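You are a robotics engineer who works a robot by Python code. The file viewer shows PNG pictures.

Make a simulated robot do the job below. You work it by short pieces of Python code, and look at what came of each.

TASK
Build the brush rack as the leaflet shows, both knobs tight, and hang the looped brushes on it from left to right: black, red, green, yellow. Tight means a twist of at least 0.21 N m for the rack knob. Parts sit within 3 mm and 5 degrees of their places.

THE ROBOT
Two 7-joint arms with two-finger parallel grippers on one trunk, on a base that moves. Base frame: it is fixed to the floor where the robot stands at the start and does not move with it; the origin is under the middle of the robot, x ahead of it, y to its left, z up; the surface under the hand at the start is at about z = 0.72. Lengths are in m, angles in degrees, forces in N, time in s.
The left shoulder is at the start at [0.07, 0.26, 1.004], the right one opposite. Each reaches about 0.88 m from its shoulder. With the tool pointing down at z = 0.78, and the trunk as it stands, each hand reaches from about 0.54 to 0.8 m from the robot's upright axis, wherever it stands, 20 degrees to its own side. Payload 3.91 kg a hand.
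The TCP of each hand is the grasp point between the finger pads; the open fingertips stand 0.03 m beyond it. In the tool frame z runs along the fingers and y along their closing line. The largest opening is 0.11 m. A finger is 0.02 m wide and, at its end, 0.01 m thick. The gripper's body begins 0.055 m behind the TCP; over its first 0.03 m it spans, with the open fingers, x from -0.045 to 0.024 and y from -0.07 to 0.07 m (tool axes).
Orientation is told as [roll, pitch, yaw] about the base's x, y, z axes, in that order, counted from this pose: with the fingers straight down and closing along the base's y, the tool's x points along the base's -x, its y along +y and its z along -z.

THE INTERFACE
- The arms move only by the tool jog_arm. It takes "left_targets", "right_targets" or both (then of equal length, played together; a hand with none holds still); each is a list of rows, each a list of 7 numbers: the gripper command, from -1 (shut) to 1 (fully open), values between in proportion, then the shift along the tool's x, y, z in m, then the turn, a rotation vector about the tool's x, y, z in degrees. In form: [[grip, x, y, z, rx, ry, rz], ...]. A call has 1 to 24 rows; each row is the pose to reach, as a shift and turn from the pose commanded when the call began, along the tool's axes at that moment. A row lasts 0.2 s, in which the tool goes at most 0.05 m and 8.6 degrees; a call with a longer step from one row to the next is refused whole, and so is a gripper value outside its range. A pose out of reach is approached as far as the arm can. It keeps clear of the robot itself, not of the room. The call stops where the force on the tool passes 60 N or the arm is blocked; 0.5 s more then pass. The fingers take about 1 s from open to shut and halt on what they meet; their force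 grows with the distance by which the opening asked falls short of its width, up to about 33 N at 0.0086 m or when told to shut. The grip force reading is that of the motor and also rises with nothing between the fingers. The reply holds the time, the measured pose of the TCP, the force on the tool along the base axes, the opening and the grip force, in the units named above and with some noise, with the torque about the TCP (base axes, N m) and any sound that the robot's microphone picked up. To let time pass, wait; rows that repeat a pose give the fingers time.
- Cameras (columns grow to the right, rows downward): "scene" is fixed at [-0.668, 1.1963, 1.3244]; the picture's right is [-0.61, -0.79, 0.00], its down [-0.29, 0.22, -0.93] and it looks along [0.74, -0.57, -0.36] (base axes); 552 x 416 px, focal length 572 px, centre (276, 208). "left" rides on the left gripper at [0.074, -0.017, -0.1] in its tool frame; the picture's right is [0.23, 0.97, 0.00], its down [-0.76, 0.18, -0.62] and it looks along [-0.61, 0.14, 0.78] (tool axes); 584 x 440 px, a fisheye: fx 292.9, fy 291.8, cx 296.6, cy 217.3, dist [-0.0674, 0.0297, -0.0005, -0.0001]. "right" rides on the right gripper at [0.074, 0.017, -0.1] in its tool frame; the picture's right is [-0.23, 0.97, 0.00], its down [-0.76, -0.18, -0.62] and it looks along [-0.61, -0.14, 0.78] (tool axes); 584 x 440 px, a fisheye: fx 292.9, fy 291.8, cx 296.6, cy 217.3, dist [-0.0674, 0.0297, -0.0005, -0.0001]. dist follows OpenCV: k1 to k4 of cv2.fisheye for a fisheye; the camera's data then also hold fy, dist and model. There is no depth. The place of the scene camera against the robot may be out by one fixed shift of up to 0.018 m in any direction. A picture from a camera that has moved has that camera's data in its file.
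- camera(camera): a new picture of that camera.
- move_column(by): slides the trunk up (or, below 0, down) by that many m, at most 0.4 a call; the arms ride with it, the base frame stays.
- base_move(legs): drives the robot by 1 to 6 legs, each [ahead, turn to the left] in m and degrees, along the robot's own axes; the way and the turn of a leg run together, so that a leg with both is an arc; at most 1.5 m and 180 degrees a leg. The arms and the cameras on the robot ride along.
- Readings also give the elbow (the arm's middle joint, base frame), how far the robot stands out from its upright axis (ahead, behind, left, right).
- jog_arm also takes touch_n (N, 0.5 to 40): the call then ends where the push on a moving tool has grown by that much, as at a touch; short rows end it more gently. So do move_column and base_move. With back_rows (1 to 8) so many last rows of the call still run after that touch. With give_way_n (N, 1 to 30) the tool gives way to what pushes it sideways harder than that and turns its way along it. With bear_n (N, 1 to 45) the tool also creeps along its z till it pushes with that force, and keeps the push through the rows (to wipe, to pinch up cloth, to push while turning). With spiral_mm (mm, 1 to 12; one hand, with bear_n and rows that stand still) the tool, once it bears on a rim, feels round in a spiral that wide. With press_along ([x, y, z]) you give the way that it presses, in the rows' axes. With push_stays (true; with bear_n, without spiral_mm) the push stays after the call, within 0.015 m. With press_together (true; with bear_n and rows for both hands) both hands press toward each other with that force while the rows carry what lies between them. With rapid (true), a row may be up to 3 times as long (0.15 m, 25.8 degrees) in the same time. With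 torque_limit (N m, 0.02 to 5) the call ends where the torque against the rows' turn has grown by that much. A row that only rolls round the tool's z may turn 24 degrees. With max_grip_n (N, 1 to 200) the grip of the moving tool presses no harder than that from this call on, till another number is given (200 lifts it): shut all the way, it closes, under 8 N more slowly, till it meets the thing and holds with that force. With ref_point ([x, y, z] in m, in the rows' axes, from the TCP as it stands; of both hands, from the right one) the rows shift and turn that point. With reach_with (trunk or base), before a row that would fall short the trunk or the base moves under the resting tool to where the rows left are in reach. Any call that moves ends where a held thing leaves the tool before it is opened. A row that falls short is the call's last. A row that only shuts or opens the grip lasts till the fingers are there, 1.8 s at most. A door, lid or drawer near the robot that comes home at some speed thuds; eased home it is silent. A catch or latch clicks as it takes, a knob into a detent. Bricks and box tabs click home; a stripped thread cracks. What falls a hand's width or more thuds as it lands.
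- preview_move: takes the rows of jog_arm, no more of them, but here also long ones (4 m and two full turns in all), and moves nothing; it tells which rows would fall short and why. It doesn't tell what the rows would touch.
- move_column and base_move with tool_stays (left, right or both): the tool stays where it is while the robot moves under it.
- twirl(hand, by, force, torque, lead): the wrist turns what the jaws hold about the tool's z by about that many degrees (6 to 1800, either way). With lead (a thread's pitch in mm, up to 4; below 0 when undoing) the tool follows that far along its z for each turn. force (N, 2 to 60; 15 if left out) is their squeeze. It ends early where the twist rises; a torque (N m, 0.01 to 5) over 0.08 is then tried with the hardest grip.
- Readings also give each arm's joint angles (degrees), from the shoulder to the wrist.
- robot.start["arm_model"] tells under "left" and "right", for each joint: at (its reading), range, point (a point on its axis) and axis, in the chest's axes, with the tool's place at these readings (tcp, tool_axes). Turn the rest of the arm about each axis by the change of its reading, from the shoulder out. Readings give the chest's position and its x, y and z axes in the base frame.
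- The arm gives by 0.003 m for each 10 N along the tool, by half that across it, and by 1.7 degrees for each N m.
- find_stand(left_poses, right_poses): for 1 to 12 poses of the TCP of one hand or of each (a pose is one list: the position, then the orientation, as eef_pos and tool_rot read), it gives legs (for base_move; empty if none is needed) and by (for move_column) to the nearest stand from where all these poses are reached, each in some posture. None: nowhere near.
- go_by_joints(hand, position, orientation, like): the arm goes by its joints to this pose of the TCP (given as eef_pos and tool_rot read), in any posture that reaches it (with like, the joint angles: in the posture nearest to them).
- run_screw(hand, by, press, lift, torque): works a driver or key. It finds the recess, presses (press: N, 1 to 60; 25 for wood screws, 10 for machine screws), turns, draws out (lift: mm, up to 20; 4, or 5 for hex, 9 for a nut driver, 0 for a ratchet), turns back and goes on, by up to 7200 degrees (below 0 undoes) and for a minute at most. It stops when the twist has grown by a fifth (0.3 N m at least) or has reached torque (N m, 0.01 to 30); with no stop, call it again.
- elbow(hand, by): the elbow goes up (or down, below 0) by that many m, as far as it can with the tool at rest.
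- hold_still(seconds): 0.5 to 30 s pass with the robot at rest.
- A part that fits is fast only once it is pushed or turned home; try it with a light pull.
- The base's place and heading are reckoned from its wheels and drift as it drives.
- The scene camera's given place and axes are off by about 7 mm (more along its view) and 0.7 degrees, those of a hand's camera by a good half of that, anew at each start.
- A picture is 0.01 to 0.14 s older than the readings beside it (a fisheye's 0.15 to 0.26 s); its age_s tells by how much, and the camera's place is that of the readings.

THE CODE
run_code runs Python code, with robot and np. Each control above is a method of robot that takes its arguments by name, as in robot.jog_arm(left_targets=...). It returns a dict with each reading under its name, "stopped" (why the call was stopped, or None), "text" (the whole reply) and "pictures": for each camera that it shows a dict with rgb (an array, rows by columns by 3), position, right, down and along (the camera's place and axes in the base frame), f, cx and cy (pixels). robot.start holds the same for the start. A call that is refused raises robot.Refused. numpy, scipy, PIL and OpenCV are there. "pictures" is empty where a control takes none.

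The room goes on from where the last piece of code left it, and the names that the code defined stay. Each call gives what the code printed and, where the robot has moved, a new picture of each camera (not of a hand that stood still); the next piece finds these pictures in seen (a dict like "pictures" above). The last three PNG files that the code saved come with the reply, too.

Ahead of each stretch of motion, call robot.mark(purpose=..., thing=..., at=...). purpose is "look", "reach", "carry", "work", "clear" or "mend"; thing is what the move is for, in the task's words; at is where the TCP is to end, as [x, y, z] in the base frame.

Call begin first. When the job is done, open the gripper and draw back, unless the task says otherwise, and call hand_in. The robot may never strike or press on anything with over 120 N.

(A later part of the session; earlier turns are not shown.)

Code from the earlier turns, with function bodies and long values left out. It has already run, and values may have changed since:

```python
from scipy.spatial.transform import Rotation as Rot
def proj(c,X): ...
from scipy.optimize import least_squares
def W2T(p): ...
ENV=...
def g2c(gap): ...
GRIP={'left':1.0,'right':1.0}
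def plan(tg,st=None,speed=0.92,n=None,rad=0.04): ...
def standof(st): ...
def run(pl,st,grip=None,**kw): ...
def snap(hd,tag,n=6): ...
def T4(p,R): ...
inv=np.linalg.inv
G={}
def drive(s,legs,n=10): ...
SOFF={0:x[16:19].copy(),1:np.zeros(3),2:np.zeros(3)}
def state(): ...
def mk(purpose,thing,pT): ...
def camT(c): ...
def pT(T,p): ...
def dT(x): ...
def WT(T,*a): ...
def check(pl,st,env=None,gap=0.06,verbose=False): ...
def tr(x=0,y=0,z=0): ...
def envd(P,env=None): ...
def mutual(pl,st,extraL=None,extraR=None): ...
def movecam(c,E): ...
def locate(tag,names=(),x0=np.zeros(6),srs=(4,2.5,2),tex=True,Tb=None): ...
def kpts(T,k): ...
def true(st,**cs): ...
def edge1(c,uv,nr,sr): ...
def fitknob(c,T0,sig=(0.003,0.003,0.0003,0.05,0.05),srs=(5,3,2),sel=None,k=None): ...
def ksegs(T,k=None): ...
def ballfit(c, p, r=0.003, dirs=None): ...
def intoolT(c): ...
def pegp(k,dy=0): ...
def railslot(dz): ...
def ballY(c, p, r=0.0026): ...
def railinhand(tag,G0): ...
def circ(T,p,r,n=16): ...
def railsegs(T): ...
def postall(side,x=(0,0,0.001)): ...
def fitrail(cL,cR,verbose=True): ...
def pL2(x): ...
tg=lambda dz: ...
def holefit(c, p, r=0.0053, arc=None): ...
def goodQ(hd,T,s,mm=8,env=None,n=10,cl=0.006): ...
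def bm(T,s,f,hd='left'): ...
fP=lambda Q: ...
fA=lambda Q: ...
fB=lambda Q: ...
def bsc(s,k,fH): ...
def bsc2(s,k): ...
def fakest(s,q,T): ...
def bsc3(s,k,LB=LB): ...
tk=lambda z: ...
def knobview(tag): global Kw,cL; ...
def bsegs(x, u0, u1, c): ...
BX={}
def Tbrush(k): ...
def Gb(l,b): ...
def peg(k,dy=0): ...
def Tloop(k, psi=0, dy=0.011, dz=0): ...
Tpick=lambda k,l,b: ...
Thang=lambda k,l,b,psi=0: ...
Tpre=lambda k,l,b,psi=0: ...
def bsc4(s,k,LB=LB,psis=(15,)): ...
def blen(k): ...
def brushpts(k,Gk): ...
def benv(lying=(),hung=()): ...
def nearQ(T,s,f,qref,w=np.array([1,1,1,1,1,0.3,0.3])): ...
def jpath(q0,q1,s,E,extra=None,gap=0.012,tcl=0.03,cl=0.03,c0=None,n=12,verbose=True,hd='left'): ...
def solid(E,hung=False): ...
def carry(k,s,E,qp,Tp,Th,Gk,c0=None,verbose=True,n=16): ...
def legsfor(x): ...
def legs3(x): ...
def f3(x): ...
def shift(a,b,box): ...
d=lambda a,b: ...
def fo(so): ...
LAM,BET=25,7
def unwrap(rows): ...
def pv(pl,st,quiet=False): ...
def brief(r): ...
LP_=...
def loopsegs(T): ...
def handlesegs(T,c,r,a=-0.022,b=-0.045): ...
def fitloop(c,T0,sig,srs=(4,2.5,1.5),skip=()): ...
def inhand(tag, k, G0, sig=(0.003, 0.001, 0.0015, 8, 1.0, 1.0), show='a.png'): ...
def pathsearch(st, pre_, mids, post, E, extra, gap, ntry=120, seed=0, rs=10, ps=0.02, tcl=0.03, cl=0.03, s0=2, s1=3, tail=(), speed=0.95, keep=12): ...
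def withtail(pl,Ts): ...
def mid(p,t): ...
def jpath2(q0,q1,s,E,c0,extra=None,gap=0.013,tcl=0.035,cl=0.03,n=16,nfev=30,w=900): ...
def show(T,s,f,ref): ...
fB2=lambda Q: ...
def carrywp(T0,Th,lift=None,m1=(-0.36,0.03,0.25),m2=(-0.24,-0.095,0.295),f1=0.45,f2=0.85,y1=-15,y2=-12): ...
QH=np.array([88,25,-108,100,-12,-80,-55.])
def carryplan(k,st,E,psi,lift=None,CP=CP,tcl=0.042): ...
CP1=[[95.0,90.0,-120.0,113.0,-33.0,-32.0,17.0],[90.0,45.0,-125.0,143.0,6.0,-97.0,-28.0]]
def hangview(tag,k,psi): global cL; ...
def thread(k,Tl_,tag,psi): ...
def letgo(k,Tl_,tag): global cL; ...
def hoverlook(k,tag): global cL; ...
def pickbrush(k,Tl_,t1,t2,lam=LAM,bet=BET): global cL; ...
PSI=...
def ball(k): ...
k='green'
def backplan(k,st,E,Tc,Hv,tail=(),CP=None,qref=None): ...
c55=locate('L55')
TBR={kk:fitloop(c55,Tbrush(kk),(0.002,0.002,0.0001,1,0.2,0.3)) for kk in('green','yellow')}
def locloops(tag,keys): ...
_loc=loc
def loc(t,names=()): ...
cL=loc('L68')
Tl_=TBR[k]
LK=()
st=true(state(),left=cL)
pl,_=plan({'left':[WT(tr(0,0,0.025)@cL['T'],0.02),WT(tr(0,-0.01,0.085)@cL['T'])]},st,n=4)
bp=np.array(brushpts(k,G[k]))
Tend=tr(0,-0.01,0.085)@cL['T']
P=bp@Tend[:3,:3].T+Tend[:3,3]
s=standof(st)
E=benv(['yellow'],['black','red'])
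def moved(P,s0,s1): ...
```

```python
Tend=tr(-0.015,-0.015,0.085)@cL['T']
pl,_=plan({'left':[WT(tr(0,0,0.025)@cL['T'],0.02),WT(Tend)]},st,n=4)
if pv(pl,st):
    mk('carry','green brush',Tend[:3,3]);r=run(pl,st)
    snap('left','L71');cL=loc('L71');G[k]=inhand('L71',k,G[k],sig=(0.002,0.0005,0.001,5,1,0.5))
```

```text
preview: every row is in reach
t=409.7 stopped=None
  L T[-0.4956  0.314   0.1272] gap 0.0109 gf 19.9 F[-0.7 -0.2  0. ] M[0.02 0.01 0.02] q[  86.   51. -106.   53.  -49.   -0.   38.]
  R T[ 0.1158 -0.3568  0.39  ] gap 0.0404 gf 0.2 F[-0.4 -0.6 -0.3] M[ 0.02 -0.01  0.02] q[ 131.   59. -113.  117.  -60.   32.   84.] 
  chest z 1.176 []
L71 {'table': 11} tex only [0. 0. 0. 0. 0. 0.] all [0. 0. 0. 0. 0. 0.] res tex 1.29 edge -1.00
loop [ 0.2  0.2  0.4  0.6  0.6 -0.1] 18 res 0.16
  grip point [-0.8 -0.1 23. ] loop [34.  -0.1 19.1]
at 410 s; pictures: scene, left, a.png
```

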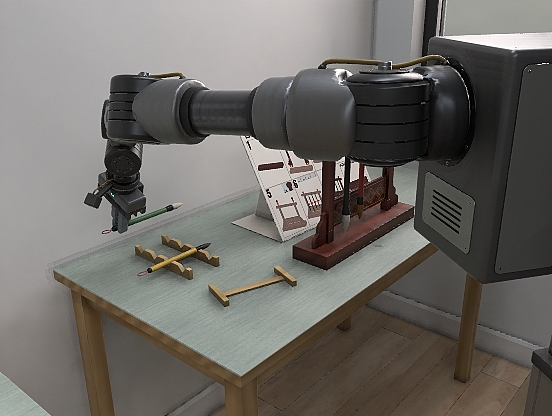

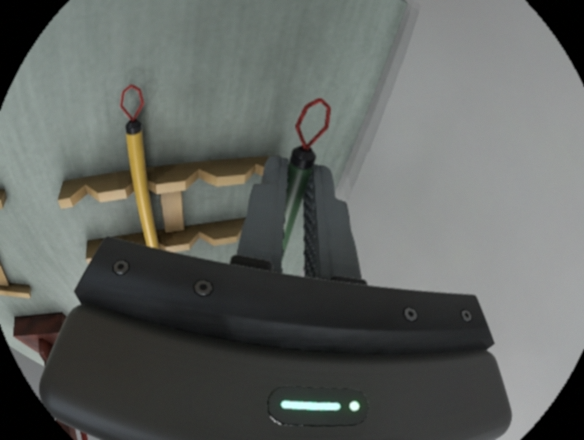

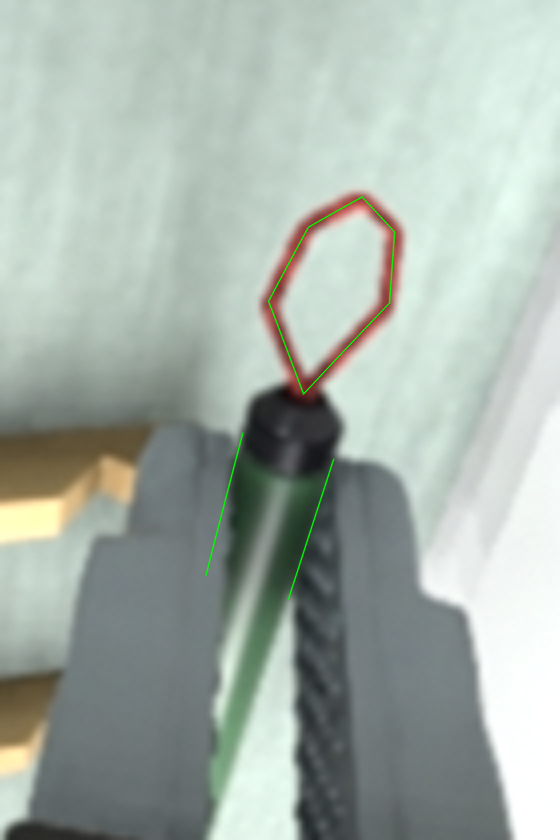

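```python
r=robot.base_move(legs=[[-0.16,-13]]);STAND_ID=8;SOFF[8]=SOFF[7].copy();brief(r)
snap('left','L72');cL=loc('L72');G[k]=inhand('L72',k,G[k],sig=(0.002,0.0005,0.001,5,1,0.5))
st=true(state(),left=cL);print(standof(st),cL['T'][:3,3])
```

```text
t=411.7 stopped=None
  L T[-0.3991  0.1961  0.1249] gap 0.0109 gf 19.7 F[ 0.5 -0.3 -0.2] M[ 0.02 -0.01 -0.01] q[  86.   51. -106.   53.  -49.   -1.   38.]
  R T[ 0.0464 -0.5944  0.3909] gap 0.0404 gf 0.0 F[0.8 0.1 0.2] M[0.   0.02 0.02] q[ 131.   59. -112.  117.  -60.   32.   84.] 
  chest z 1.176 []
L72 {'table': 55} tex only [ 0.66  1.16 -1.95 -0.12  0.19  0.27] all [ 0.66  1.16 -1.95 -0.12  0.19  0.27] res tex 0.10 edge -1.00
loop [ 0.   0.1  0.1  2.1  0.2 -0.1] 18 res 0.19
  grip point [-0.8 -0.2 22.8] loop [34.  -0.2 19. ]
(np.float64(-0.49313744781388547), np.float64(-0.6926130224550393), np.float64(-48.06797196572869), np.float64(1.1763)) [-0.3983  0.1955  0.1275]
at 412 s; pictures: scene, right, left, a.png
```

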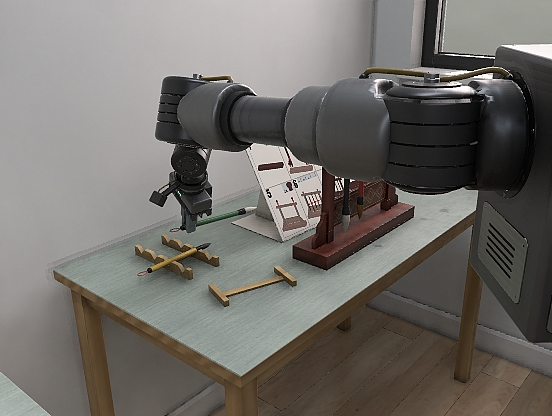

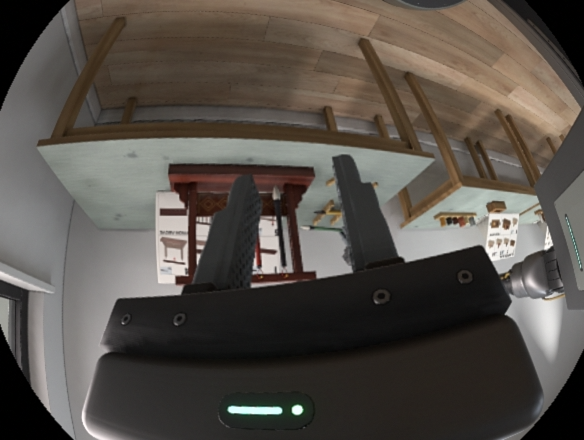

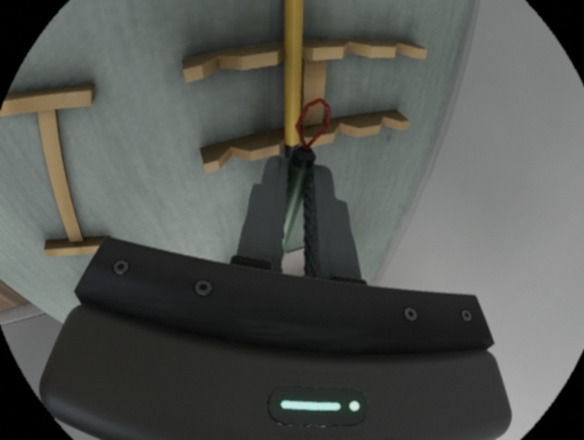

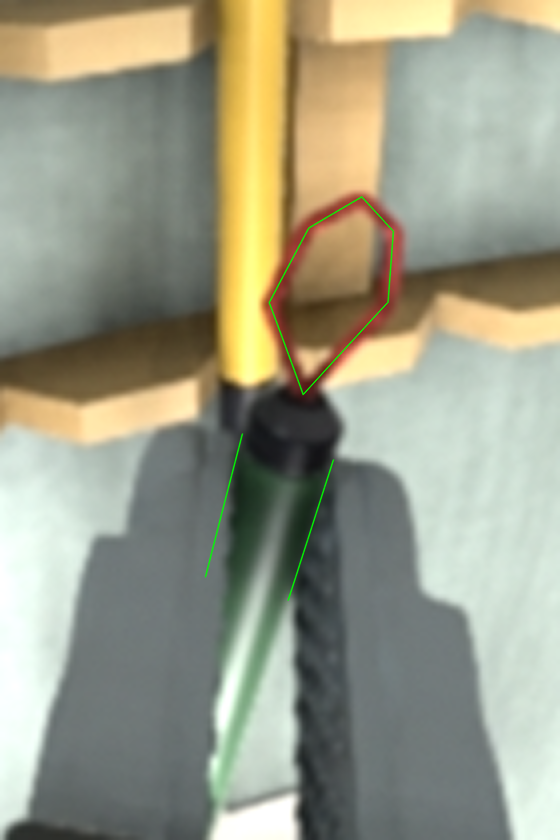

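```python
E=benv(['yellow'],['black','red']);print(CP1,PSI)
PSI=10
pl,ok=carryplan(k,st,E,PSI,CP=CP1,tcl=0.034)
print(ok,len(pl['left'][0]));print([W2T(p).round(3).tolist() for p in pl['left'][0]])
```

```text
[[95.0, 90.0, -120.0, 113.0, -33.0, -32.0, 17.0], [90.0, 45.0, -125.0, 143.0, 6.0, -97.0, -28.0]] 10
  cost 11.0 arm 0.077 tips 0.034 [[98.0, 84.0, -116.0, 112.0, -34.0, -33.0, 8.0], [79.0, 46.0, -123.0, 159.0, 11.0, -131.0, -27.0]]
left rows 20 min margin 22 max step 10 clear 0.041 pegs/13 row 18 bad [] end q [  94.    8. -123.   73.  -25.  -67.  -34.]
  tips 0.013 pegs row 18
[0.067, 0.085, 0.088, 0.071, 0.06, 0.051, 0.043, 0.034, 0.039, 0.061, 0.059, 0.056, 0.053, 0.055, 0.051, 0.049, 0.042, 0.025, 0.013, 0.013]
preview: every row is in reach
True 20
[[-0.404, 0.194, 0.13], [-0.412, 0.19, 0.134], [-0.413, 0.179, 0.139], [-0.408, 0.164, 0.143], [-0.398, 0.144, 0.148], [-0.383, 0.121, 0.154], [-0.365, 0.093, 0.163], [-0.344, 0.059, 0.173], [-0.322, 0.021, 0.186], [-0.3, -0.018, 0.199], [-0.274, -0.055, 0.212], [-0.241, -0.085, 0.221], [-0.199, -0.103, 0.229], [-0.154, -0.112, 0.237], [-0.109, -0.113, 0.247], [-0.064, -0.109, 0.261], [-0.022, -0.098, 0.278], [0.004, -0.081, 0.279], [0.013, -0.069, 0.273], [0.013, -0.069, 0.273]]
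at 412 s; pictures: scene
```

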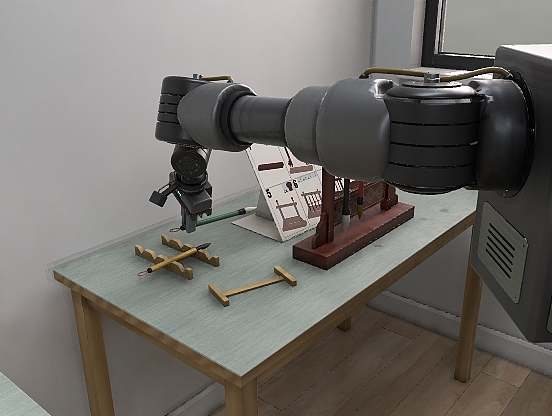

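```python
mutual(pl,st)
if ok:
    mk('carry','green brush',W2T(pl['left'][0][-1]));r=run(pl,st)
    Tl_=hangview('L73',k,PSI)
```

```text
hand to hand [0.621 0.625 0.629 0.632 0.633 0.634 0.634 0.624 0.582 0.539 0.495 0.451 0.411 0.378 0.352 0.333 0.323 0.327 0.334 0.334]
t=416.7 stopped=None
  L T[ 0.0141 -0.0672  0.2709] gap 0.0109 gf 19.0 F[ 0.   0.2 -0.8] M[-0.02 -0.01  0.05] q[  95.    7. -126.   72.  -28.  -66.  -28.]
  R T[ 0.0483 -0.5949  0.3915] gap 0.0404 gf 0.0 F[-0.1  1.3 -1.4] M[-0.02  0.02 -0.02] q[ 131.   59. -113.  117.  -60.   32.   84.] 
  chest z 1.176 []
L73 {'leaf': 89, 'table': 1} tex only [-5.79  2.18 -2.5  -0.06  0.    0.18] all [-5.79  2.18 -2.5  -0.06  0.    0.18] res tex 0.15 edge -1.00
loop [ 0.   0.2  0.4 -0.8 -0.1 -0.2] 18 res 0.13
  grip point [-0.9 -0.3 22.3] loop [33.9 -0.1 18.6]
loop minus ball [  4.9 -17.6  -0.8] brush axis [ 0.007 -0.     1.   ]
at 417 s; pictures: scene, left, a.png
```

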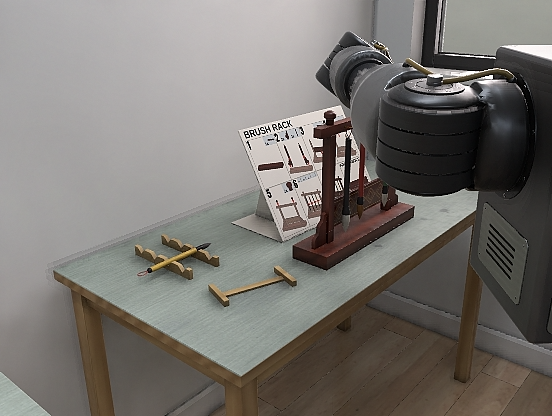

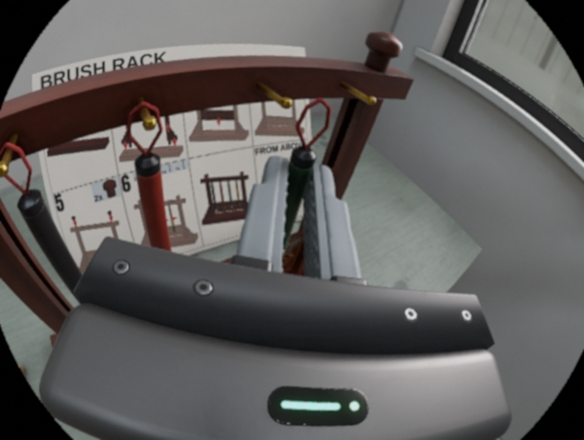

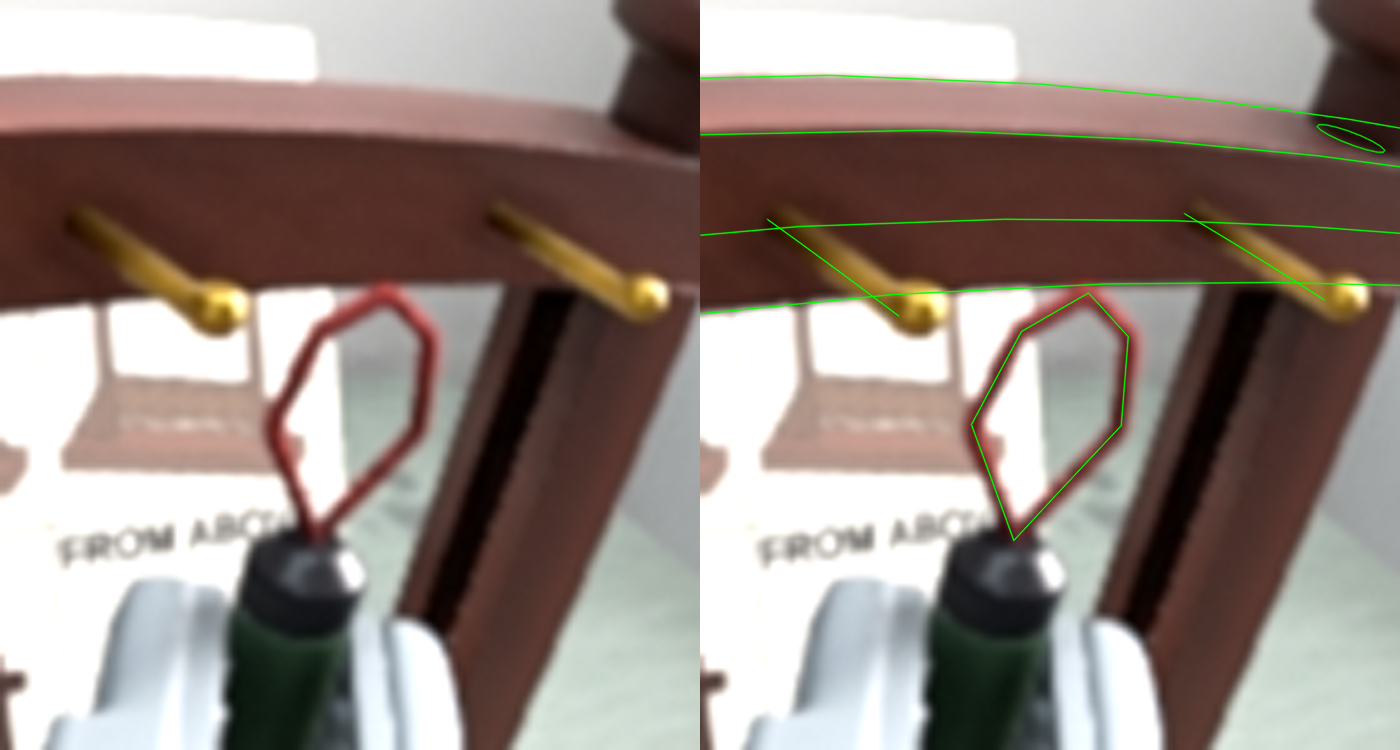

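```python
print(proj(cL,ball(k)),proj(cL,ball('yellow')),ball(k),peg(k))
uv=proj(cL,Tl_[:3,3]).astype(int);box=(uv[0]-70,max(0,uv[1]-80),uv[0]+70,max(0,uv[1]-80)+150);print(box,(proj(cL,ball(k))-box[:2])*5,(proj(cL,ball('yellow'))-box[:2])*5)
```

```text
[285.3519 101.6655] [370.1348  99.1426] [ 0.0283 -0.0362  0.3065] [ 0.0273 -0.0356  0.3052]
(np.int64(243), np.int64(41), np.int64(383), np.int64(191)) [211.7597 303.3273] [635.6741 290.713 ]
at 417 s; pictures: none, as the robot has not moved
```

```python
mk('carry','green brush',(Tloop(k,PSI,0.011)@G[k])[:3,3])
Tl_=thread(k,Tl_,'L74',PSI)
```

```text
start dy -0.0170 lateral [-4.1  0.   1.6]
every row is in reach
t=418.6 stopped=None
  L T[ 0.0094 -0.0383  0.2705] gap 0.0109 gf 19.5 F[-0.5  0.8  0.2] M[-0.01 -0.02  0.  ] q[  96.    8. -130.   70.  -24.  -62.  -29.]
  R T[ 0.0481 -0.595   0.3916] gap 0.0404 gf 0.0 F[-0.9 -0.2  1. ] M[-0.   -0.01  0.02] q[ 131.   59. -113.  117.  -60.   32.   84.] 
  chest z 1.176 []
L74 {'leaf': 47, 'table': 17} tex only [-5.07  2.73 -2.89  0.11  0.01  0.09] all [-5.07  2.73 -2.89  0.11  0.01  0.09] res tex 0.09 edge -1.00
loop [-0.8 -0.2 -0.2  2.5 -0.8  0. ] 18 res 0.20
  grip point [-1.6 -0.4 23.1] loop [33.2 -0.  18.9]
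loop minus ball [-0.2 12.1 -0.5] brush axis [ 0.006 -0.012  1.   ]
loop minus true ball [-1.2 12.7 -1.8]
at 419 s; pictures: scene, left, a.png
```

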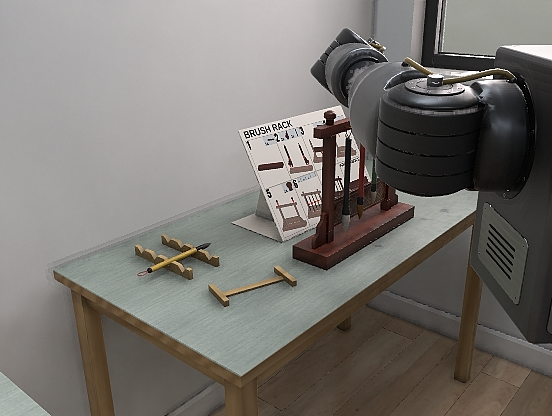

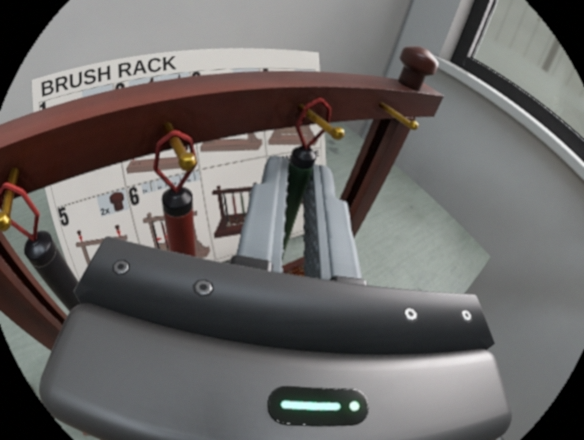

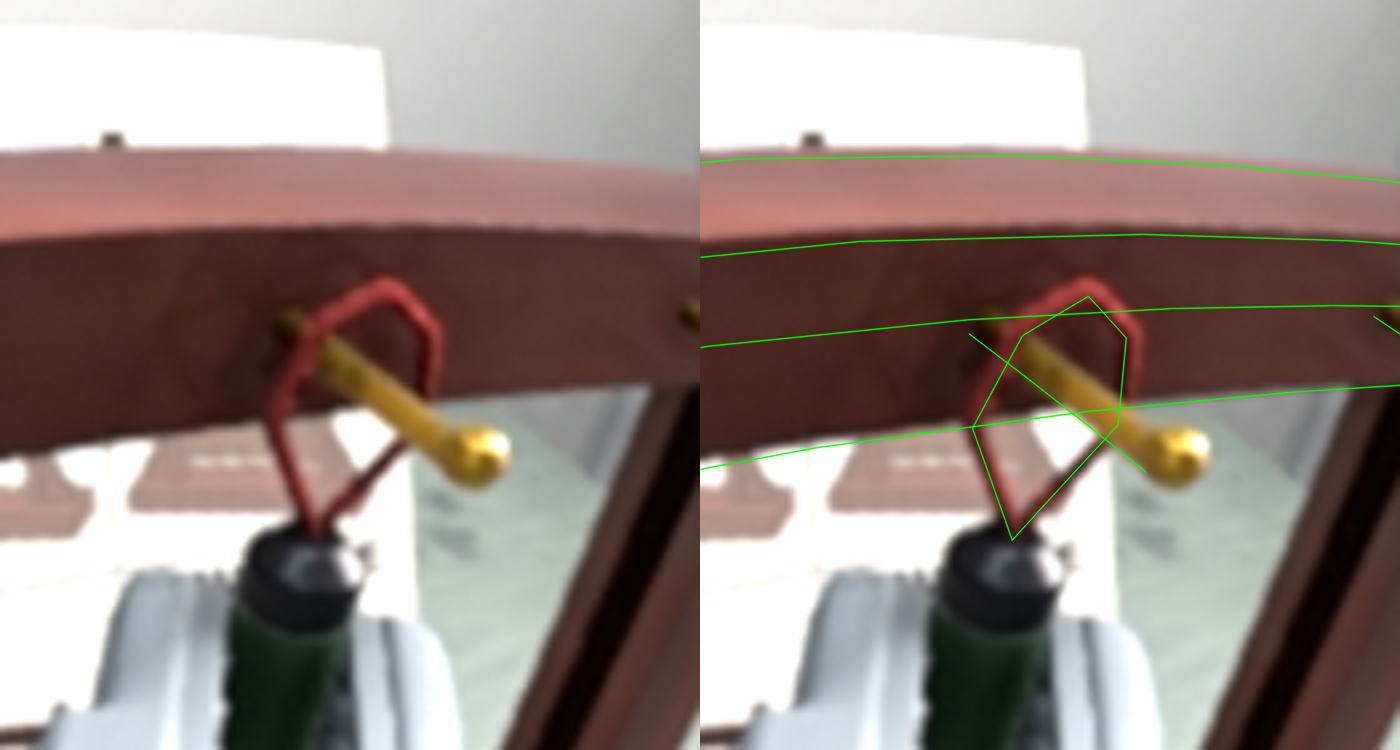

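```python
Tl_=tr(0.0003,0,0.0007)@Tl_
letgo(k,Tl_,'L75')
```

```text
lower [ 0.9  0.  -6.6]
every row is in reach
t=420.1 stopped=None
  L T[ 0.0107 -0.0392  0.2634] gap 0.0269 gf 0.0 F[-0.6 -0.7 -1.4] M[ 0.02 -0.04 -0.01] q[  95.    7. -131.   68.  -23.  -62.  -29.]
  R T[ 0.0481 -0.5952  0.3916] gap 0.0404 gf 0.1 F[ 0.4  0.5 -0.8] M[-0.01 -0.02  0.01] q[ 131.   59. -113.  117.  -60.   32.   84.] 
  chest z 1.176 []
L75 {'leaf': 31, 'table': 7} tex only [-3.09  2.39 -0.62 -0.19  0.26  0.34] all [-3.09  2.39 -0.62 -0.19  0.26  0.34] res tex 0.14 edge -1.00
at 420 s; pictures: scene, left, a.png
```

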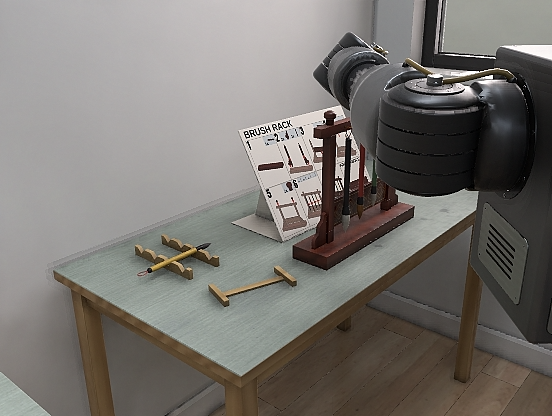

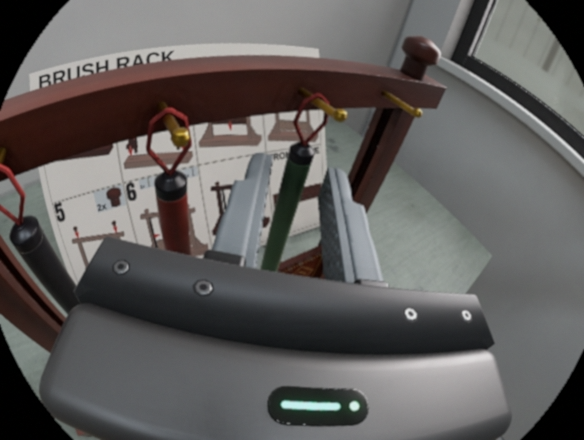

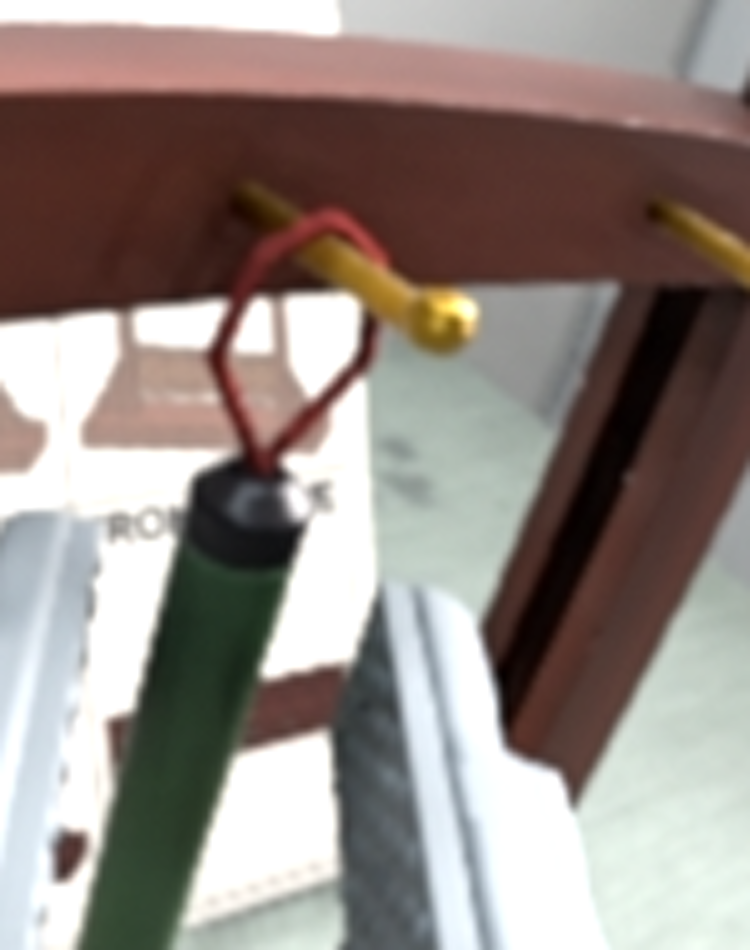

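```python
k='yellow';st=true(state(),left=cL);E=benv(['yellow'],['black','red','green'])
Tp=Tpick('yellow',LAM,BET);Hv=Tp@tr(0,0,-0.034)
pl,ok=backplan(k,st,E,cL['T'],Hv,[Tp,tr(0,-0.004,0.045)@Tp],CP=[[92,48,-128,142,0,-92,-30],[92,70,-115,108,-36,-40,28]])
print(ok,Tp[:3,3],BX[k]);print([W2T(p).round(3).tolist() for p in pl['left'][0]]);check(pl,st,gap=0.027,env=E,verbose=True)
```

```text
cost 17.6 arm 0.064 tips 0.035 [[115.0, 60.0, -153.0, 174.0, 3.0, -64.0, 32.0], [113.0, 61.0, -118.0, 93.0, -38.0, -47.0, 22.0]]
left rows 24 min margin 17 max step 11 clear 0.029 pegs/13 row 0 bad [] end q [  81.   53. -114.   49.  -40.    1.   50.]
[0.01, 0.027, 0.041, 0.047, 0.044, 0.054, 0.073, 0.083, 0.09, 0.088, 0.076, 0.074, 0.083, 0.109, 0.147, 0.17, 0.151, 0.131, 0.107, 0.081, 0.055, 0.031, 0.018, 0.018]
[[0.0, -0.06, 0.26], [-0.07, -0.11, 0.25], [-0.17, -0.11, 0.24], [-0.24, -0.1, 0.24], [-0.28, 0.01, 0.24], [-0.34, 0.13, 0.22], [-0.42, 0.2, 0.17], [-0.48, 0.21, 0.08]]
preview: every row is in reach
True [-0.4723  0.2288  0.04  ] [ 0.2378 -0.012   0.0202  0.0054]
[[0.003, -0.055, 0.265], [-0.012, -0.088, 0.267], [-0.043, -0.109, 0.262], [-0.074, -0.11, 0.253], [-0.107, -0.112, 0.246], [-0.138, -0.113, 0.24], [-0.168, -0.114, 0.237], [-0.195, -0.113, 0.236], [-0.219, -0.108, 0.237], [-0.239, -0.097, 0.239], [-0.255, -0.073, 0.242], [-0.268, -0.033, 0.244], [-0.28, 0.011, 0.244], [-0.295, 0.054, 0.241], [-0.314, 0.095, 0.235], [-0.337, 0.132, 0.225], [-0.364, 0.164, 0.21], [-0.392, 0.187, 0.19], [-0.419, 0.2, 0.167], [-0.445, 0.206, 0.141], [-0.469, 0.204, 0.113], [-0.479, 0.208, 0.085], [-0.477, 0.215, 0.071], [-0.477, 0.215, 0.071]]
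    0 [  96.    8. -130.   73.  -25.  -65.  -28.] 0.029 pegs 13
    1 [  95.   10. -124.   81.  -31.  -73.  -27.] 0.060 pegs 13
    2 [  94.   15. -120.   91.  -32.  -76.  -24.] 0.080 pegs 13
    3 [  96.   20. -123.   99.  -28.  -75.  -20.] 0.086 hblack 27
    4 [  98.   25. -125.  106.  -23.  -74.  -16.] 0.097 hblack 27
    5 [  99.   30. -126.  112.  -20.  -72.  -13.] 0.110 rail 10
    6 [  99.   36. -126.  117.  -18.  -70.  -11.] 0.118 rail 10
    7 [  98.   41. -123.  121.  -19.  -68.   -6.] 0.131 rail 10
    8 [  98.   46. -121.  124.  -22.  -66.    0.] 0.132 rail 28
    9 [  98.   50. -120.  125.  -24.  -62.    7.] 0.127 rail 28
    10 [  99.   54. -119.  124.  -25.  -58.   13.] 0.115 rail 28
    11 [ 100.   57. -119.  120.  -27.  -53.   18.] 0.099 rail 28
    12 [ 101.   59. -118.  114.  -28.  -49.   22.] 0.082 rail 23
    13 [ 101.   59. -118.  107.  -31.  -44.   25.] 0.083 rail 23
    14 [ 101.   60. -118.  100.  -33.  -40.   29.] 0.102 rail 23
    15 [ 100.   60. -117.   93.  -35.  -34.   32.] 0.138 rail 23
    16 [  99.   59. -117.   85.  -37.  -29.   35.] 0.177 rail 24
    17 [  97.   59. -116.   78.  -39.  -23.   39.] 0.173 brest 27
    18 [  94.   59. -116.   72.  -41.  -17.   42.] 0.153 brest 27
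    19 [  91.   58. -115.   66.  -43.  -12.   46.] 0.131 brest 27
    20 [  88.   58. -114.   60.  -44.   -6.   49.] 0.109 brest 27
    21 [  84.   56. -114.   54.  -42.   -1.   51.] 0.087 brest 27
    22 [  81.   53. -114.   49.  -40.    1.   50.] 0.072 brest 27
    23 [  81.   53. -114.   49.  -40.    1.   50.] 0.072 brest 27
left rows 24 min margin 17 max step 11 clear 0.029 pegs/13 row 0 bad [] end q [  81.   53. -114.   49.  -40.    1.   50.]
at 420 s; pictures: scene
```

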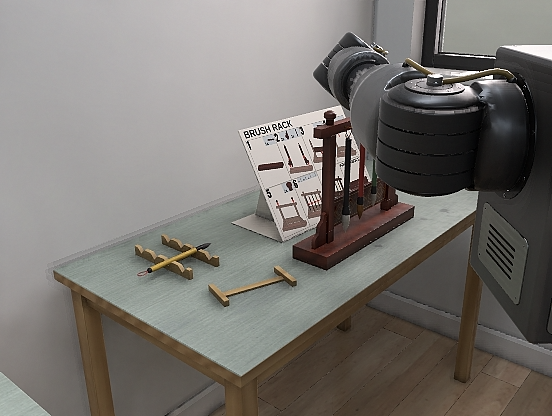

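```python
if ok:
    n=len(pl['left'][0]);g=np.r_[np.full(8,g2c(0.027)),np.linspace(g2c(0.027),g2c(0.021),4),np.full(n-12,g2c(0.021))]
    mk('reach','yellow brush',Hv[:3,3]);r=run(pl,st,grip={'left':g})
    Tl_=hoverlook(k,'L76');print(Tl_[:3,3],Tbrush(k)[:3,3])
```

```text
t=425.4 stopped=None
  L T[-0.4797  0.212   0.0706] gap 0.0208 gf 0.0 F[-0.6 -0.6  1.3] M[-0.04  0.01  0.03] q[  78.   54. -106.   48.  -43.   -1.   46.]
  R T[ 0.048  -0.5947  0.3916] gap 0.0404 gf 0.0 F[-0.3  0.2 -0.9] M[ 0.01 -0.01  0.  ] q[ 130.   59. -112.  118.  -60.   31.   84.] 
  chest z 1.182 []
L76 {'table': 33} tex only [-0.25 -0.87 -0.36  0.14  0.09  0.2 ] all [-0.25 -0.87 -0.36  0.14  0.09  0.2 ] res tex 0.12 edge -1.00
loop [-0.1  0.3  0.   0.6  0.  -0.1] 18 res 0.24
tool [-0.479   0.2138  0.071 ]
[-0.5044  0.2381  0.0202] [-0.5045  0.2385  0.0202]
at 425 s; pictures: scene, left, a.png
```

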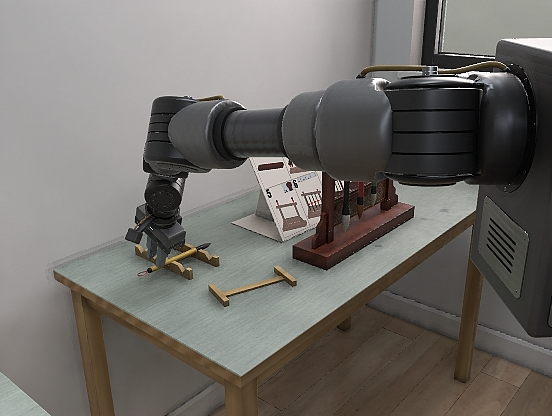

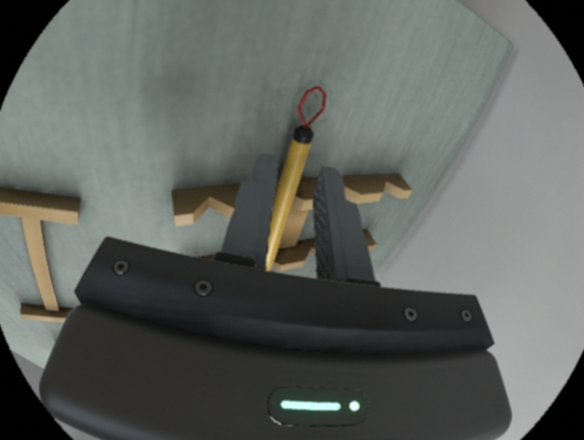

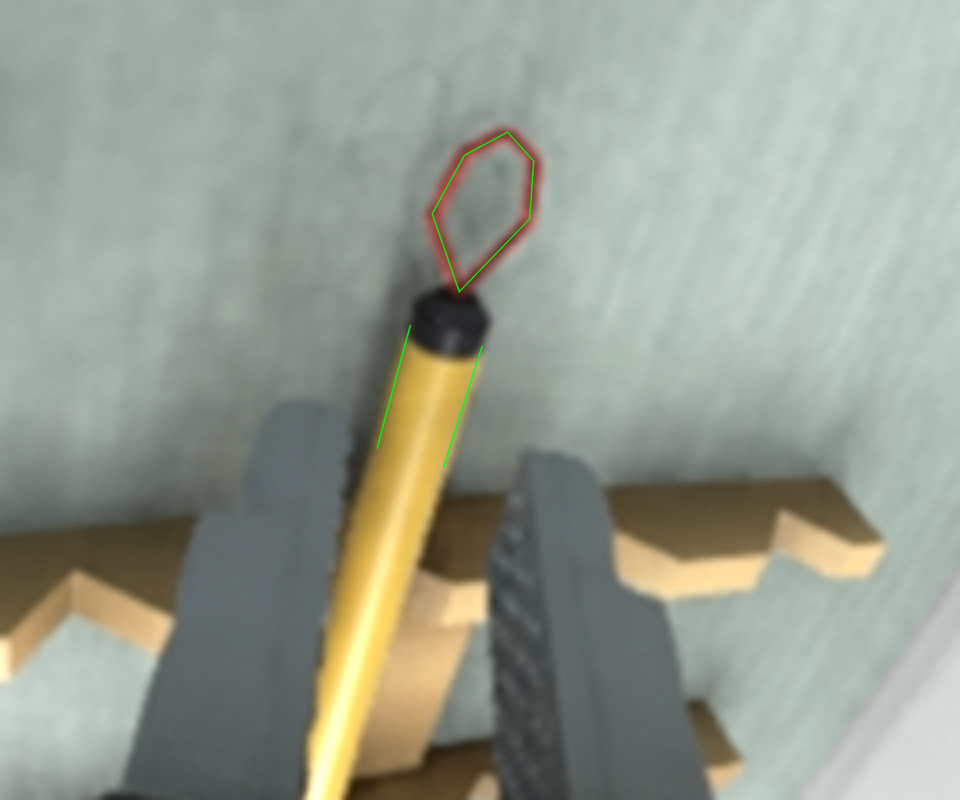

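```python
okp=pickbrush(k,Tl_,'L77','L78');print(okp,GRIP)
```

```text
every row is in reach
t=427.5 stopped=None
  L T[-0.4741  0.2277  0.0405] gap 0.0208 gf 0.1 F[ 0.5  0.2 -0.5] M[0.   0.01 0.  ] q[  73.   47. -108.   33.  -39.    6.   43.]
  R T[ 0.0479 -0.5949  0.3917] gap 0.0404 gf 0.0 F[-0.8  0.5  0.2] M[-0.04 -0.    0.  ] q[ 130.   59. -112.  118.  -60.   31.   84.] 
  chest z 1.182 []
L77 {'table': 35} tex only [-0.48 -2.73 -0.64  0.19  0.13  0.13] all [-0.48 -2.73 -0.64  0.19  0.13  0.13] res tex 0.18 edge -1.00
loop [-0.   0.1  0.1 -0.2  0.  -0.2] 18 res 0.23
grip point in tool [-0.4 -0.8 22.7]
t=428.9 stopped=None
  L T[-0.475   0.2283  0.0388] gap 0.0110 gf 19.8 F[0.1 0.6 0.4] M[ 0.02 -0.06  0.01] q[  73.   47. -107.   33.  -39.    6.   43.]
  R T[ 0.0479 -0.5949  0.3917] gap 0.0404 gf 0.0 F[-0.8 -0.1  0.3] M[ 0.02 -0.   -0.01] q[ 130.   59. -112.  118.  -60.   31.   84.] 
  chest z 1.182 []
L78 {'table': 38} tex only [-0.93 -2.5   0.19  0.21  0.15  0.2 ] all [-0.93 -2.5   0.19  0.21  0.15  0.2 ] res tex 0.19 edge -1.00
loop [ 0.7 -0.6  0.5  1.1  0.1 -0.2] 18 res 0.24
loop [ 0.1  0.1  0.2  0.   0.  -0.1] 18 res 0.21
  grip point [-0.3  0.1 21.8] loop [34.4  0.2 17.6]
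True {'left': -0.9127272727272727, 'right': -0.2727272727272727}
at 429 s; pictures: scene, left, a.png
```

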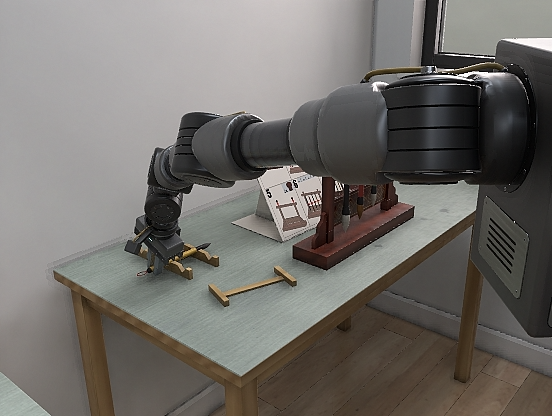

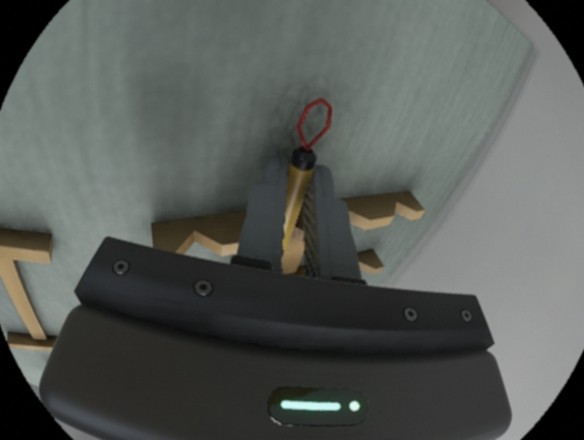

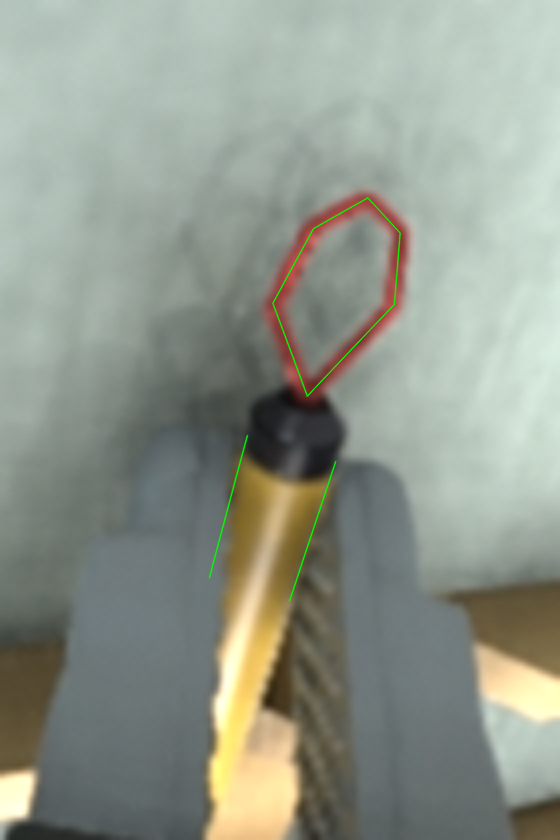

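```python
st=true(state(),left=cL);E=benv([],['black','red','green']);PSI=10
pl,ok=carryplan(k,st,E,PSI,lift=tr(0,-0.004,0.045)@cL['T'],CP=[[88,90,-115,112,-35,-32,22],[90,45,-125,140,3,-95,-32]],tcl=0.034)
print(ok,len(pl['left'][0]));print([W2T(p).round(3).tolist() for p in pl['left'][0]]);mutual(pl,st);check(pl,st,gap=0.013,env=E,verbose=True)
```

```text
cost 26.5 arm 0.066 tips 0.033 [[36.0, 91.0, -137.0, 52.0, 135.0, -11.0, -17.0], [86.0, 72.0, -145.0, 185.0, 62.0, -53.0, -87.0]]
left rows 29 min margin 21 max step 12 clear 0.042 pegs/13 row 27 bad [] end q [  79.    3. -104.   52.    3.  -60.  -77.]
  tips 0.013 pegs row 27
[0.016, 0.04, 0.037, 0.036, 0.035, 0.034, 0.035, 0.036, 0.039, 0.055, 0.063, 0.07, 0.071, 0.068, 0.076, 0.069, 0.06, 0.052, 0.05, 0.051, 0.047, 0.038, 0.036, 0.05, 0.055, 0.044, 0.025, 0.013, 0.013]
preview: every row is in reach
True 29
[[-0.473, 0.228, 0.059], [-0.481, 0.235, 0.083], [-0.494, 0.254, 0.079], [-0.506, 0.268, 0.077], [-0.516, 0.274, 0.079], [-0.523, 0.276, 0.083], [-0.528, 0.27, 0.09], [-0.531, 0.257, 0.098], [-0.531, 0.237, 0.108], [-0.528, 0.206, 0.121], [-0.518, 0.163, 0.136], [-0.5, 0.121, 0.146], [-0.471, 0.084, 0.15], [-0.437, 0.052, 0.152], [-0.4, 0.023, 0.153], [-0.362, -0.005, 0.154], [-0.324, -0.033, 0.157], [-0.285, -0.059, 0.161], [-0.245, -0.083, 0.165], [-0.206, -0.101, 0.171], [-0.166, -0.114, 0.179], [-0.123, -0.121, 0.189], [-0.078, -0.122, 0.204], [-0.035, -0.118, 0.223], [0.005, -0.111, 0.246], [0.041, -0.099, 0.273], [0.066, -0.081, 0.279], [0.076, -0.069, 0.273], [0.076, -0.069, 0.273]]
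  hand to hand [0.615 0.622 0.626 0.63  0.633 0.636 0.638 0.641 0.643 0.645 0.647 0.647 0.647 0.645 0.643 0.631 0.59  0.55  0.511 0.477 0.448 0.423 0.394 0.362
 0.332 0.301 0.299 0.309 0.309]
    0 [  76.   49. -107.   37.  -41.    4.   43.] 0.064 brest 27
    1 [  78.   53. -107.   45.  -40.   -0.   41.] 0.086 brest 11
    2 [  75.   56. -107.   46.  -30.   -1.   37.] 0.076 brest 11
    3 [  72.   58. -108.   47.  -19.   -2.   32.] 0.074 brest 11
    4 [  70.   60. -109.   48.  -10.   -3.   27.] 0.074 table 13
    5 [  67.   62. -110.   50.    0.   -4.   22.] 0.071 table 11
    6 [  65.   65. -111.   53.   10.   -5.   17.] 0.068 table 11
    7 [  62.   67. -113.   56.   20.   -6.   12.] 0.066 table 11
    8 [  60.   69. -114.   60.   31.   -7.    5.] 0.067 table 11
    9 [  57.   71. -116.   67.   42.  -10.   -3.] 0.070 table 11
    10 [  55.   73. -117.   76.   53.  -14.  -13.] 0.076 table 11
    11 [  55.   73. -118.   86.   60.  -19.  -24.] 0.082 table 11
    12 [  55.   73. -118.   95.   63.  -24.  -34.] 0.087 table 11
    13 [  56.   71. -118.  102.   62.  -29.  -42.] 0.078 rest 11
    14 [  58.   68. -118.  107.   60.  -34.  -49.] 0.082 rest 11
    15 [  60.   66. -118.  111.   56.  -37.  -54.] 0.095 rest 11
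    16 [  63.   62. -118.  114.   52.  -41.  -59.] 0.105 table 11
    17 [  66.   58. -117.  115.   47.  -45.  -63.] 0.111 table 11
    18 [  69.   54. -117.  115.   42.  -49.  -66.] 0.118 table 11
    19 [  72.   49. -117.  113.   36.  -52.  -69.] 0.126 table 11
    20 [  74.   43. -116.  110.   31.  -55.  -71.] 0.107 rail 10
    21 [  77.   37. -116.  105.   25.  -58.  -73.] 0.097 rail 10
    22 [  79.   31. -114.   99.   19.  -61.  -74.] 0.089 hblack 13
    23 [  80.   24. -112.   91.   14.  -63.  -75.] 0.075 hblack 13
    24 [  81.   18. -109.   82.    9.  -66.  -76.] 0.074 pegs 13
    25 [  81.   11. -105.   70.    4.  -68.  -77.] 0.067 pegs 13
    26 [  80.    5. -103.   58.    3.  -65.  -77.] 0.053 pegs 13
    27 [  79.    3. -104.   52.    3.  -60.  -77.] 0.042 pegs 13
    28 [  79.    3. -104.   52.    3.  -60.  -77.] 0.042 pegs 13
left rows 29 min margin 21 max step 12 clear 0.042 pegs/13 row 27 bad [] end q [  79.    3. -104.   52.    3.  -60.  -77.]
at 429 s; pictures: scene
```

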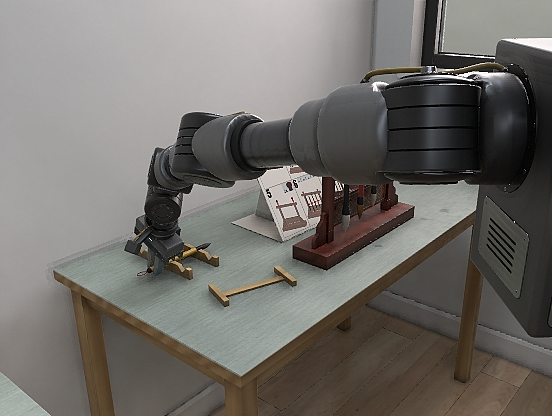

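```python
print(QH)
s=standof(st);Th=Tloop(k,PSI,-0.016)@G[k];Ta=tr(-0.02,-0.025,0.012)@Th;print(nearQ(Ta,s,fB2,QH).round(0),nearQ(tr(0,-0.004,0.045)@cL['T'],s,fP,st['left']['q']).round(0))
```

```text
[  88.   25. -108.  100.  -12.  -80.  -55.]
[  85.    6. -108.   64.   -9.  -68.  -62.] [  79.   52. -107.   43.  -44.    2.   44.]
at 429 s; pictures: none, as the robot has not moved
```

```python
bp=brushpts(k,G[k]);res=[]
for lf in (tr(0,-0.004,0.045),tr(0.003,-0.012,0.07)):
  lift=lf@cL['T'];ql=nearQ(lift,s,fP,st['left']['q'])
  for qr_ in (np.array([95,10,-124,75,-28,-70,-30.]),QH):
    qa=nearQ(Ta,s,fB2,qr_,w=np.ones(7))
    for CPx in ([[98,84,-116,112,-34,-33,8],[79,46,-123,159,11,-131,-27]],[[100,85,-116,112,-45,-33,25],[95,46,-123,150,-5,-110,-20]]):
        Q,Ts,cp=jpath2(ql,qa,s,solid(E),CPx,bp,n=22,tcl=0.032,nfev=25)
        P_=np.array([T[:3,3] for T in Ts]);Lp=np.linalg.norm(np.diff(P_,axis=0),axis=1).sum();Lr=sum(np.degrees(Rot.from_matrix(a[:3,:3].T@b[:3,:3]).magnitude()) for a,b in zip(Ts[:-1],Ts[1:]))
        print(len(res),'lift',lf[2,3],qa.round(0),'len %.3f rot %.0f'%(Lp,Lr),P_[::3].round(2).tolist());res.append((lift,Q,Ts))
```

```text
cost 14.7 arm 0.077 tips 0.032 [[96.0, 83.0, -115.0, 113.0, -31.0, -33.0, 13.0], [76.0, 46.0, -125.0, 162.0, 15.0, -130.0, -25.0]]
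0 lift 0.045 [  91.    1. -119.   61.  -30.  -64.  -34.] len 0.733 rot 134 [[-0.47, 0.23, 0.09], [-0.45, 0.19, 0.11], [-0.39, 0.11, 0.13], [-0.33, 0.03, 0.16], [-0.28, -0.05, 0.18], [-0.22, -0.1, 0.19], [-0.12, -0.12, 0.2], [0.02, -0.11, 0.25]]
  cost 15.2 arm 0.069 tips 0.032 [[96.0, 73.0, -116.0, 109.0, -40.0, -46.0, 16.0], [90.0, 54.0, -133.0, 172.0, 12.0, -113.0, -29.0]]
1 lift 0.045 [  91.    1. -119.   61.  -30.  -64.  -34.] len 0.729 rot 136 [[-0.47, 0.23, 0.09], [-0.44, 0.19, 0.11], [-0.37, 0.11, 0.14], [-0.32, 0.02, 0.17], [-0.28, -0.05, 0.2], [-0.22, -0.1, 0.21], [-0.12, -0.11, 0.22], [0.02, -0.1, 0.26]]
  cost 13.6 arm 0.080 tips 0.032 [[95.0, 83.0, -115.0, 113.0, -30.0, -34.0, 14.0], [76.0, 45.0, -124.0, 163.0, 10.0, -131.0, -25.0]]
2 lift 0.045 [  85.    6. -109.   64.  -11.  -68.  -60.] len 0.728 rot 132 [[-0.47, 0.23, 0.09], [-0.45, 0.19, 0.11], [-0.39, 0.11, 0.13], [-0.33, 0.03, 0.16], [-0.28, -0.05, 0.18], [-0.22, -0.09, 0.2], [-0.12, -0.12, 0.21], [0.01, -0.11, 0.26]]
  cost 20.4 arm 0.055 tips 0.029 [[107.0, 31.0, -125.0, 47.0, -65.0, -25.0, -47.0], [103.0, 73.0, -156.0, 210.0, 18.0, -135.0, 22.0]]
3 lift 0.045 [  85.    6. -109.   64.  -11.  -68.  -60.] len 0.792 rot 147 [[-0.47, 0.23, 0.09], [-0.4, 0.22, 0.14], [-0.34, 0.19, 0.18], [-0.29, 0.09, 0.19], [-0.28, -0.01, 0.21], [-0.26, -0.08, 0.23], [-0.18, -0.1, 0.24], [-0.01, -0.1, 0.27]]
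  cost 14.4 arm 0.076 tips 0.032 [[94.0, 79.0, -116.0, 115.0, -30.0, -33.0, 13.0], [79.0, 46.0, -127.0, 161.0, 17.0, -131.0, -28.0]]
4 lift 0.07 [  91.    1. -119.   61.  -30.  -64.  -34.] len 0.714 rot 134 [[-0.47, 0.22, 0.11], [-0.43, 0.17, 0.12], [-0.37, 0.1, 0.14], [-0.32, 0.01, 0.16], [-0.28, -0.05, 0.18], [-0.22, -0.1, 0.19], [-0.12, -0.12, 0.21], [0.02, -0.11, 0.26]]
  cost 20.9 arm 0.064 tips 0.029 [[48.0, 71.0, -36.0, 55.0, -63.0, -36.0, -63.0], [125.0, 60.0, -184.0, 213.0, 23.0, -125.0, 31.0]]
5 lift 0.07 [  91.    1. -119.   61.  -30.  -64.  -34.] len 0.771 rot 145 [[-0.47, 0.22, 0.11], [-0.48, 0.21, 0.12], [-0.42, 0.18, 0.16], [-0.33, 0.09, 0.2], [-0.28, -0.03, 0.22], [-0.26, -0.1, 0.23], [-0.18, -0.11, 0.24], [0.0, -0.1, 0.27]]
  cost 13.3 arm 0.080 tips 0.032 [[94.0, 82.0, -115.0, 112.0, -29.0, -34.0, 14.0], [76.0, 45.0, -125.0, 162.0, 11.0, -131.0, -25.0]]
6 lift 0.07 [  85.    6. -109.   64.  -11.  -68.  -60.] len 0.713 rot 132 [[-0.47, 0.22, 0.11], [-0.45, 0.18, 0.13], [-0.39, 0.11, 0.14], [-0.33, 0.03, 0.16], [-0.28, -0.05, 0.18], [-0.22, -0.09, 0.2], [-0.12, -0.12, 0.21], [0.01, -0.11, 0.26]]
  cost 13.9 arm 0.074 tips 0.032 [[98.0, 75.0, -116.0, 110.0, -38.0, -42.0, 19.0], [87.0, 54.0, -127.0, 171.0, 2.0, -117.0, -28.0]]
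7 lift 0.07 [  85.    6. -109.   64.  -11.  -68.  -60.] len 0.711 rot 134 [[-0.47, 0.22, 0.11], [-0.44, 0.18, 0.14], [-0.38, 0.11, 0.16], [-0.32, 0.02, 0.19], [-0.28, -0.05, 0.21], [-0.22, -0.1, 0.23], [-0.12, -0.11, 0.24], [0.01, -0.1, 0.27]]
at 429 s; pictures: none, as the robot has not moved
```

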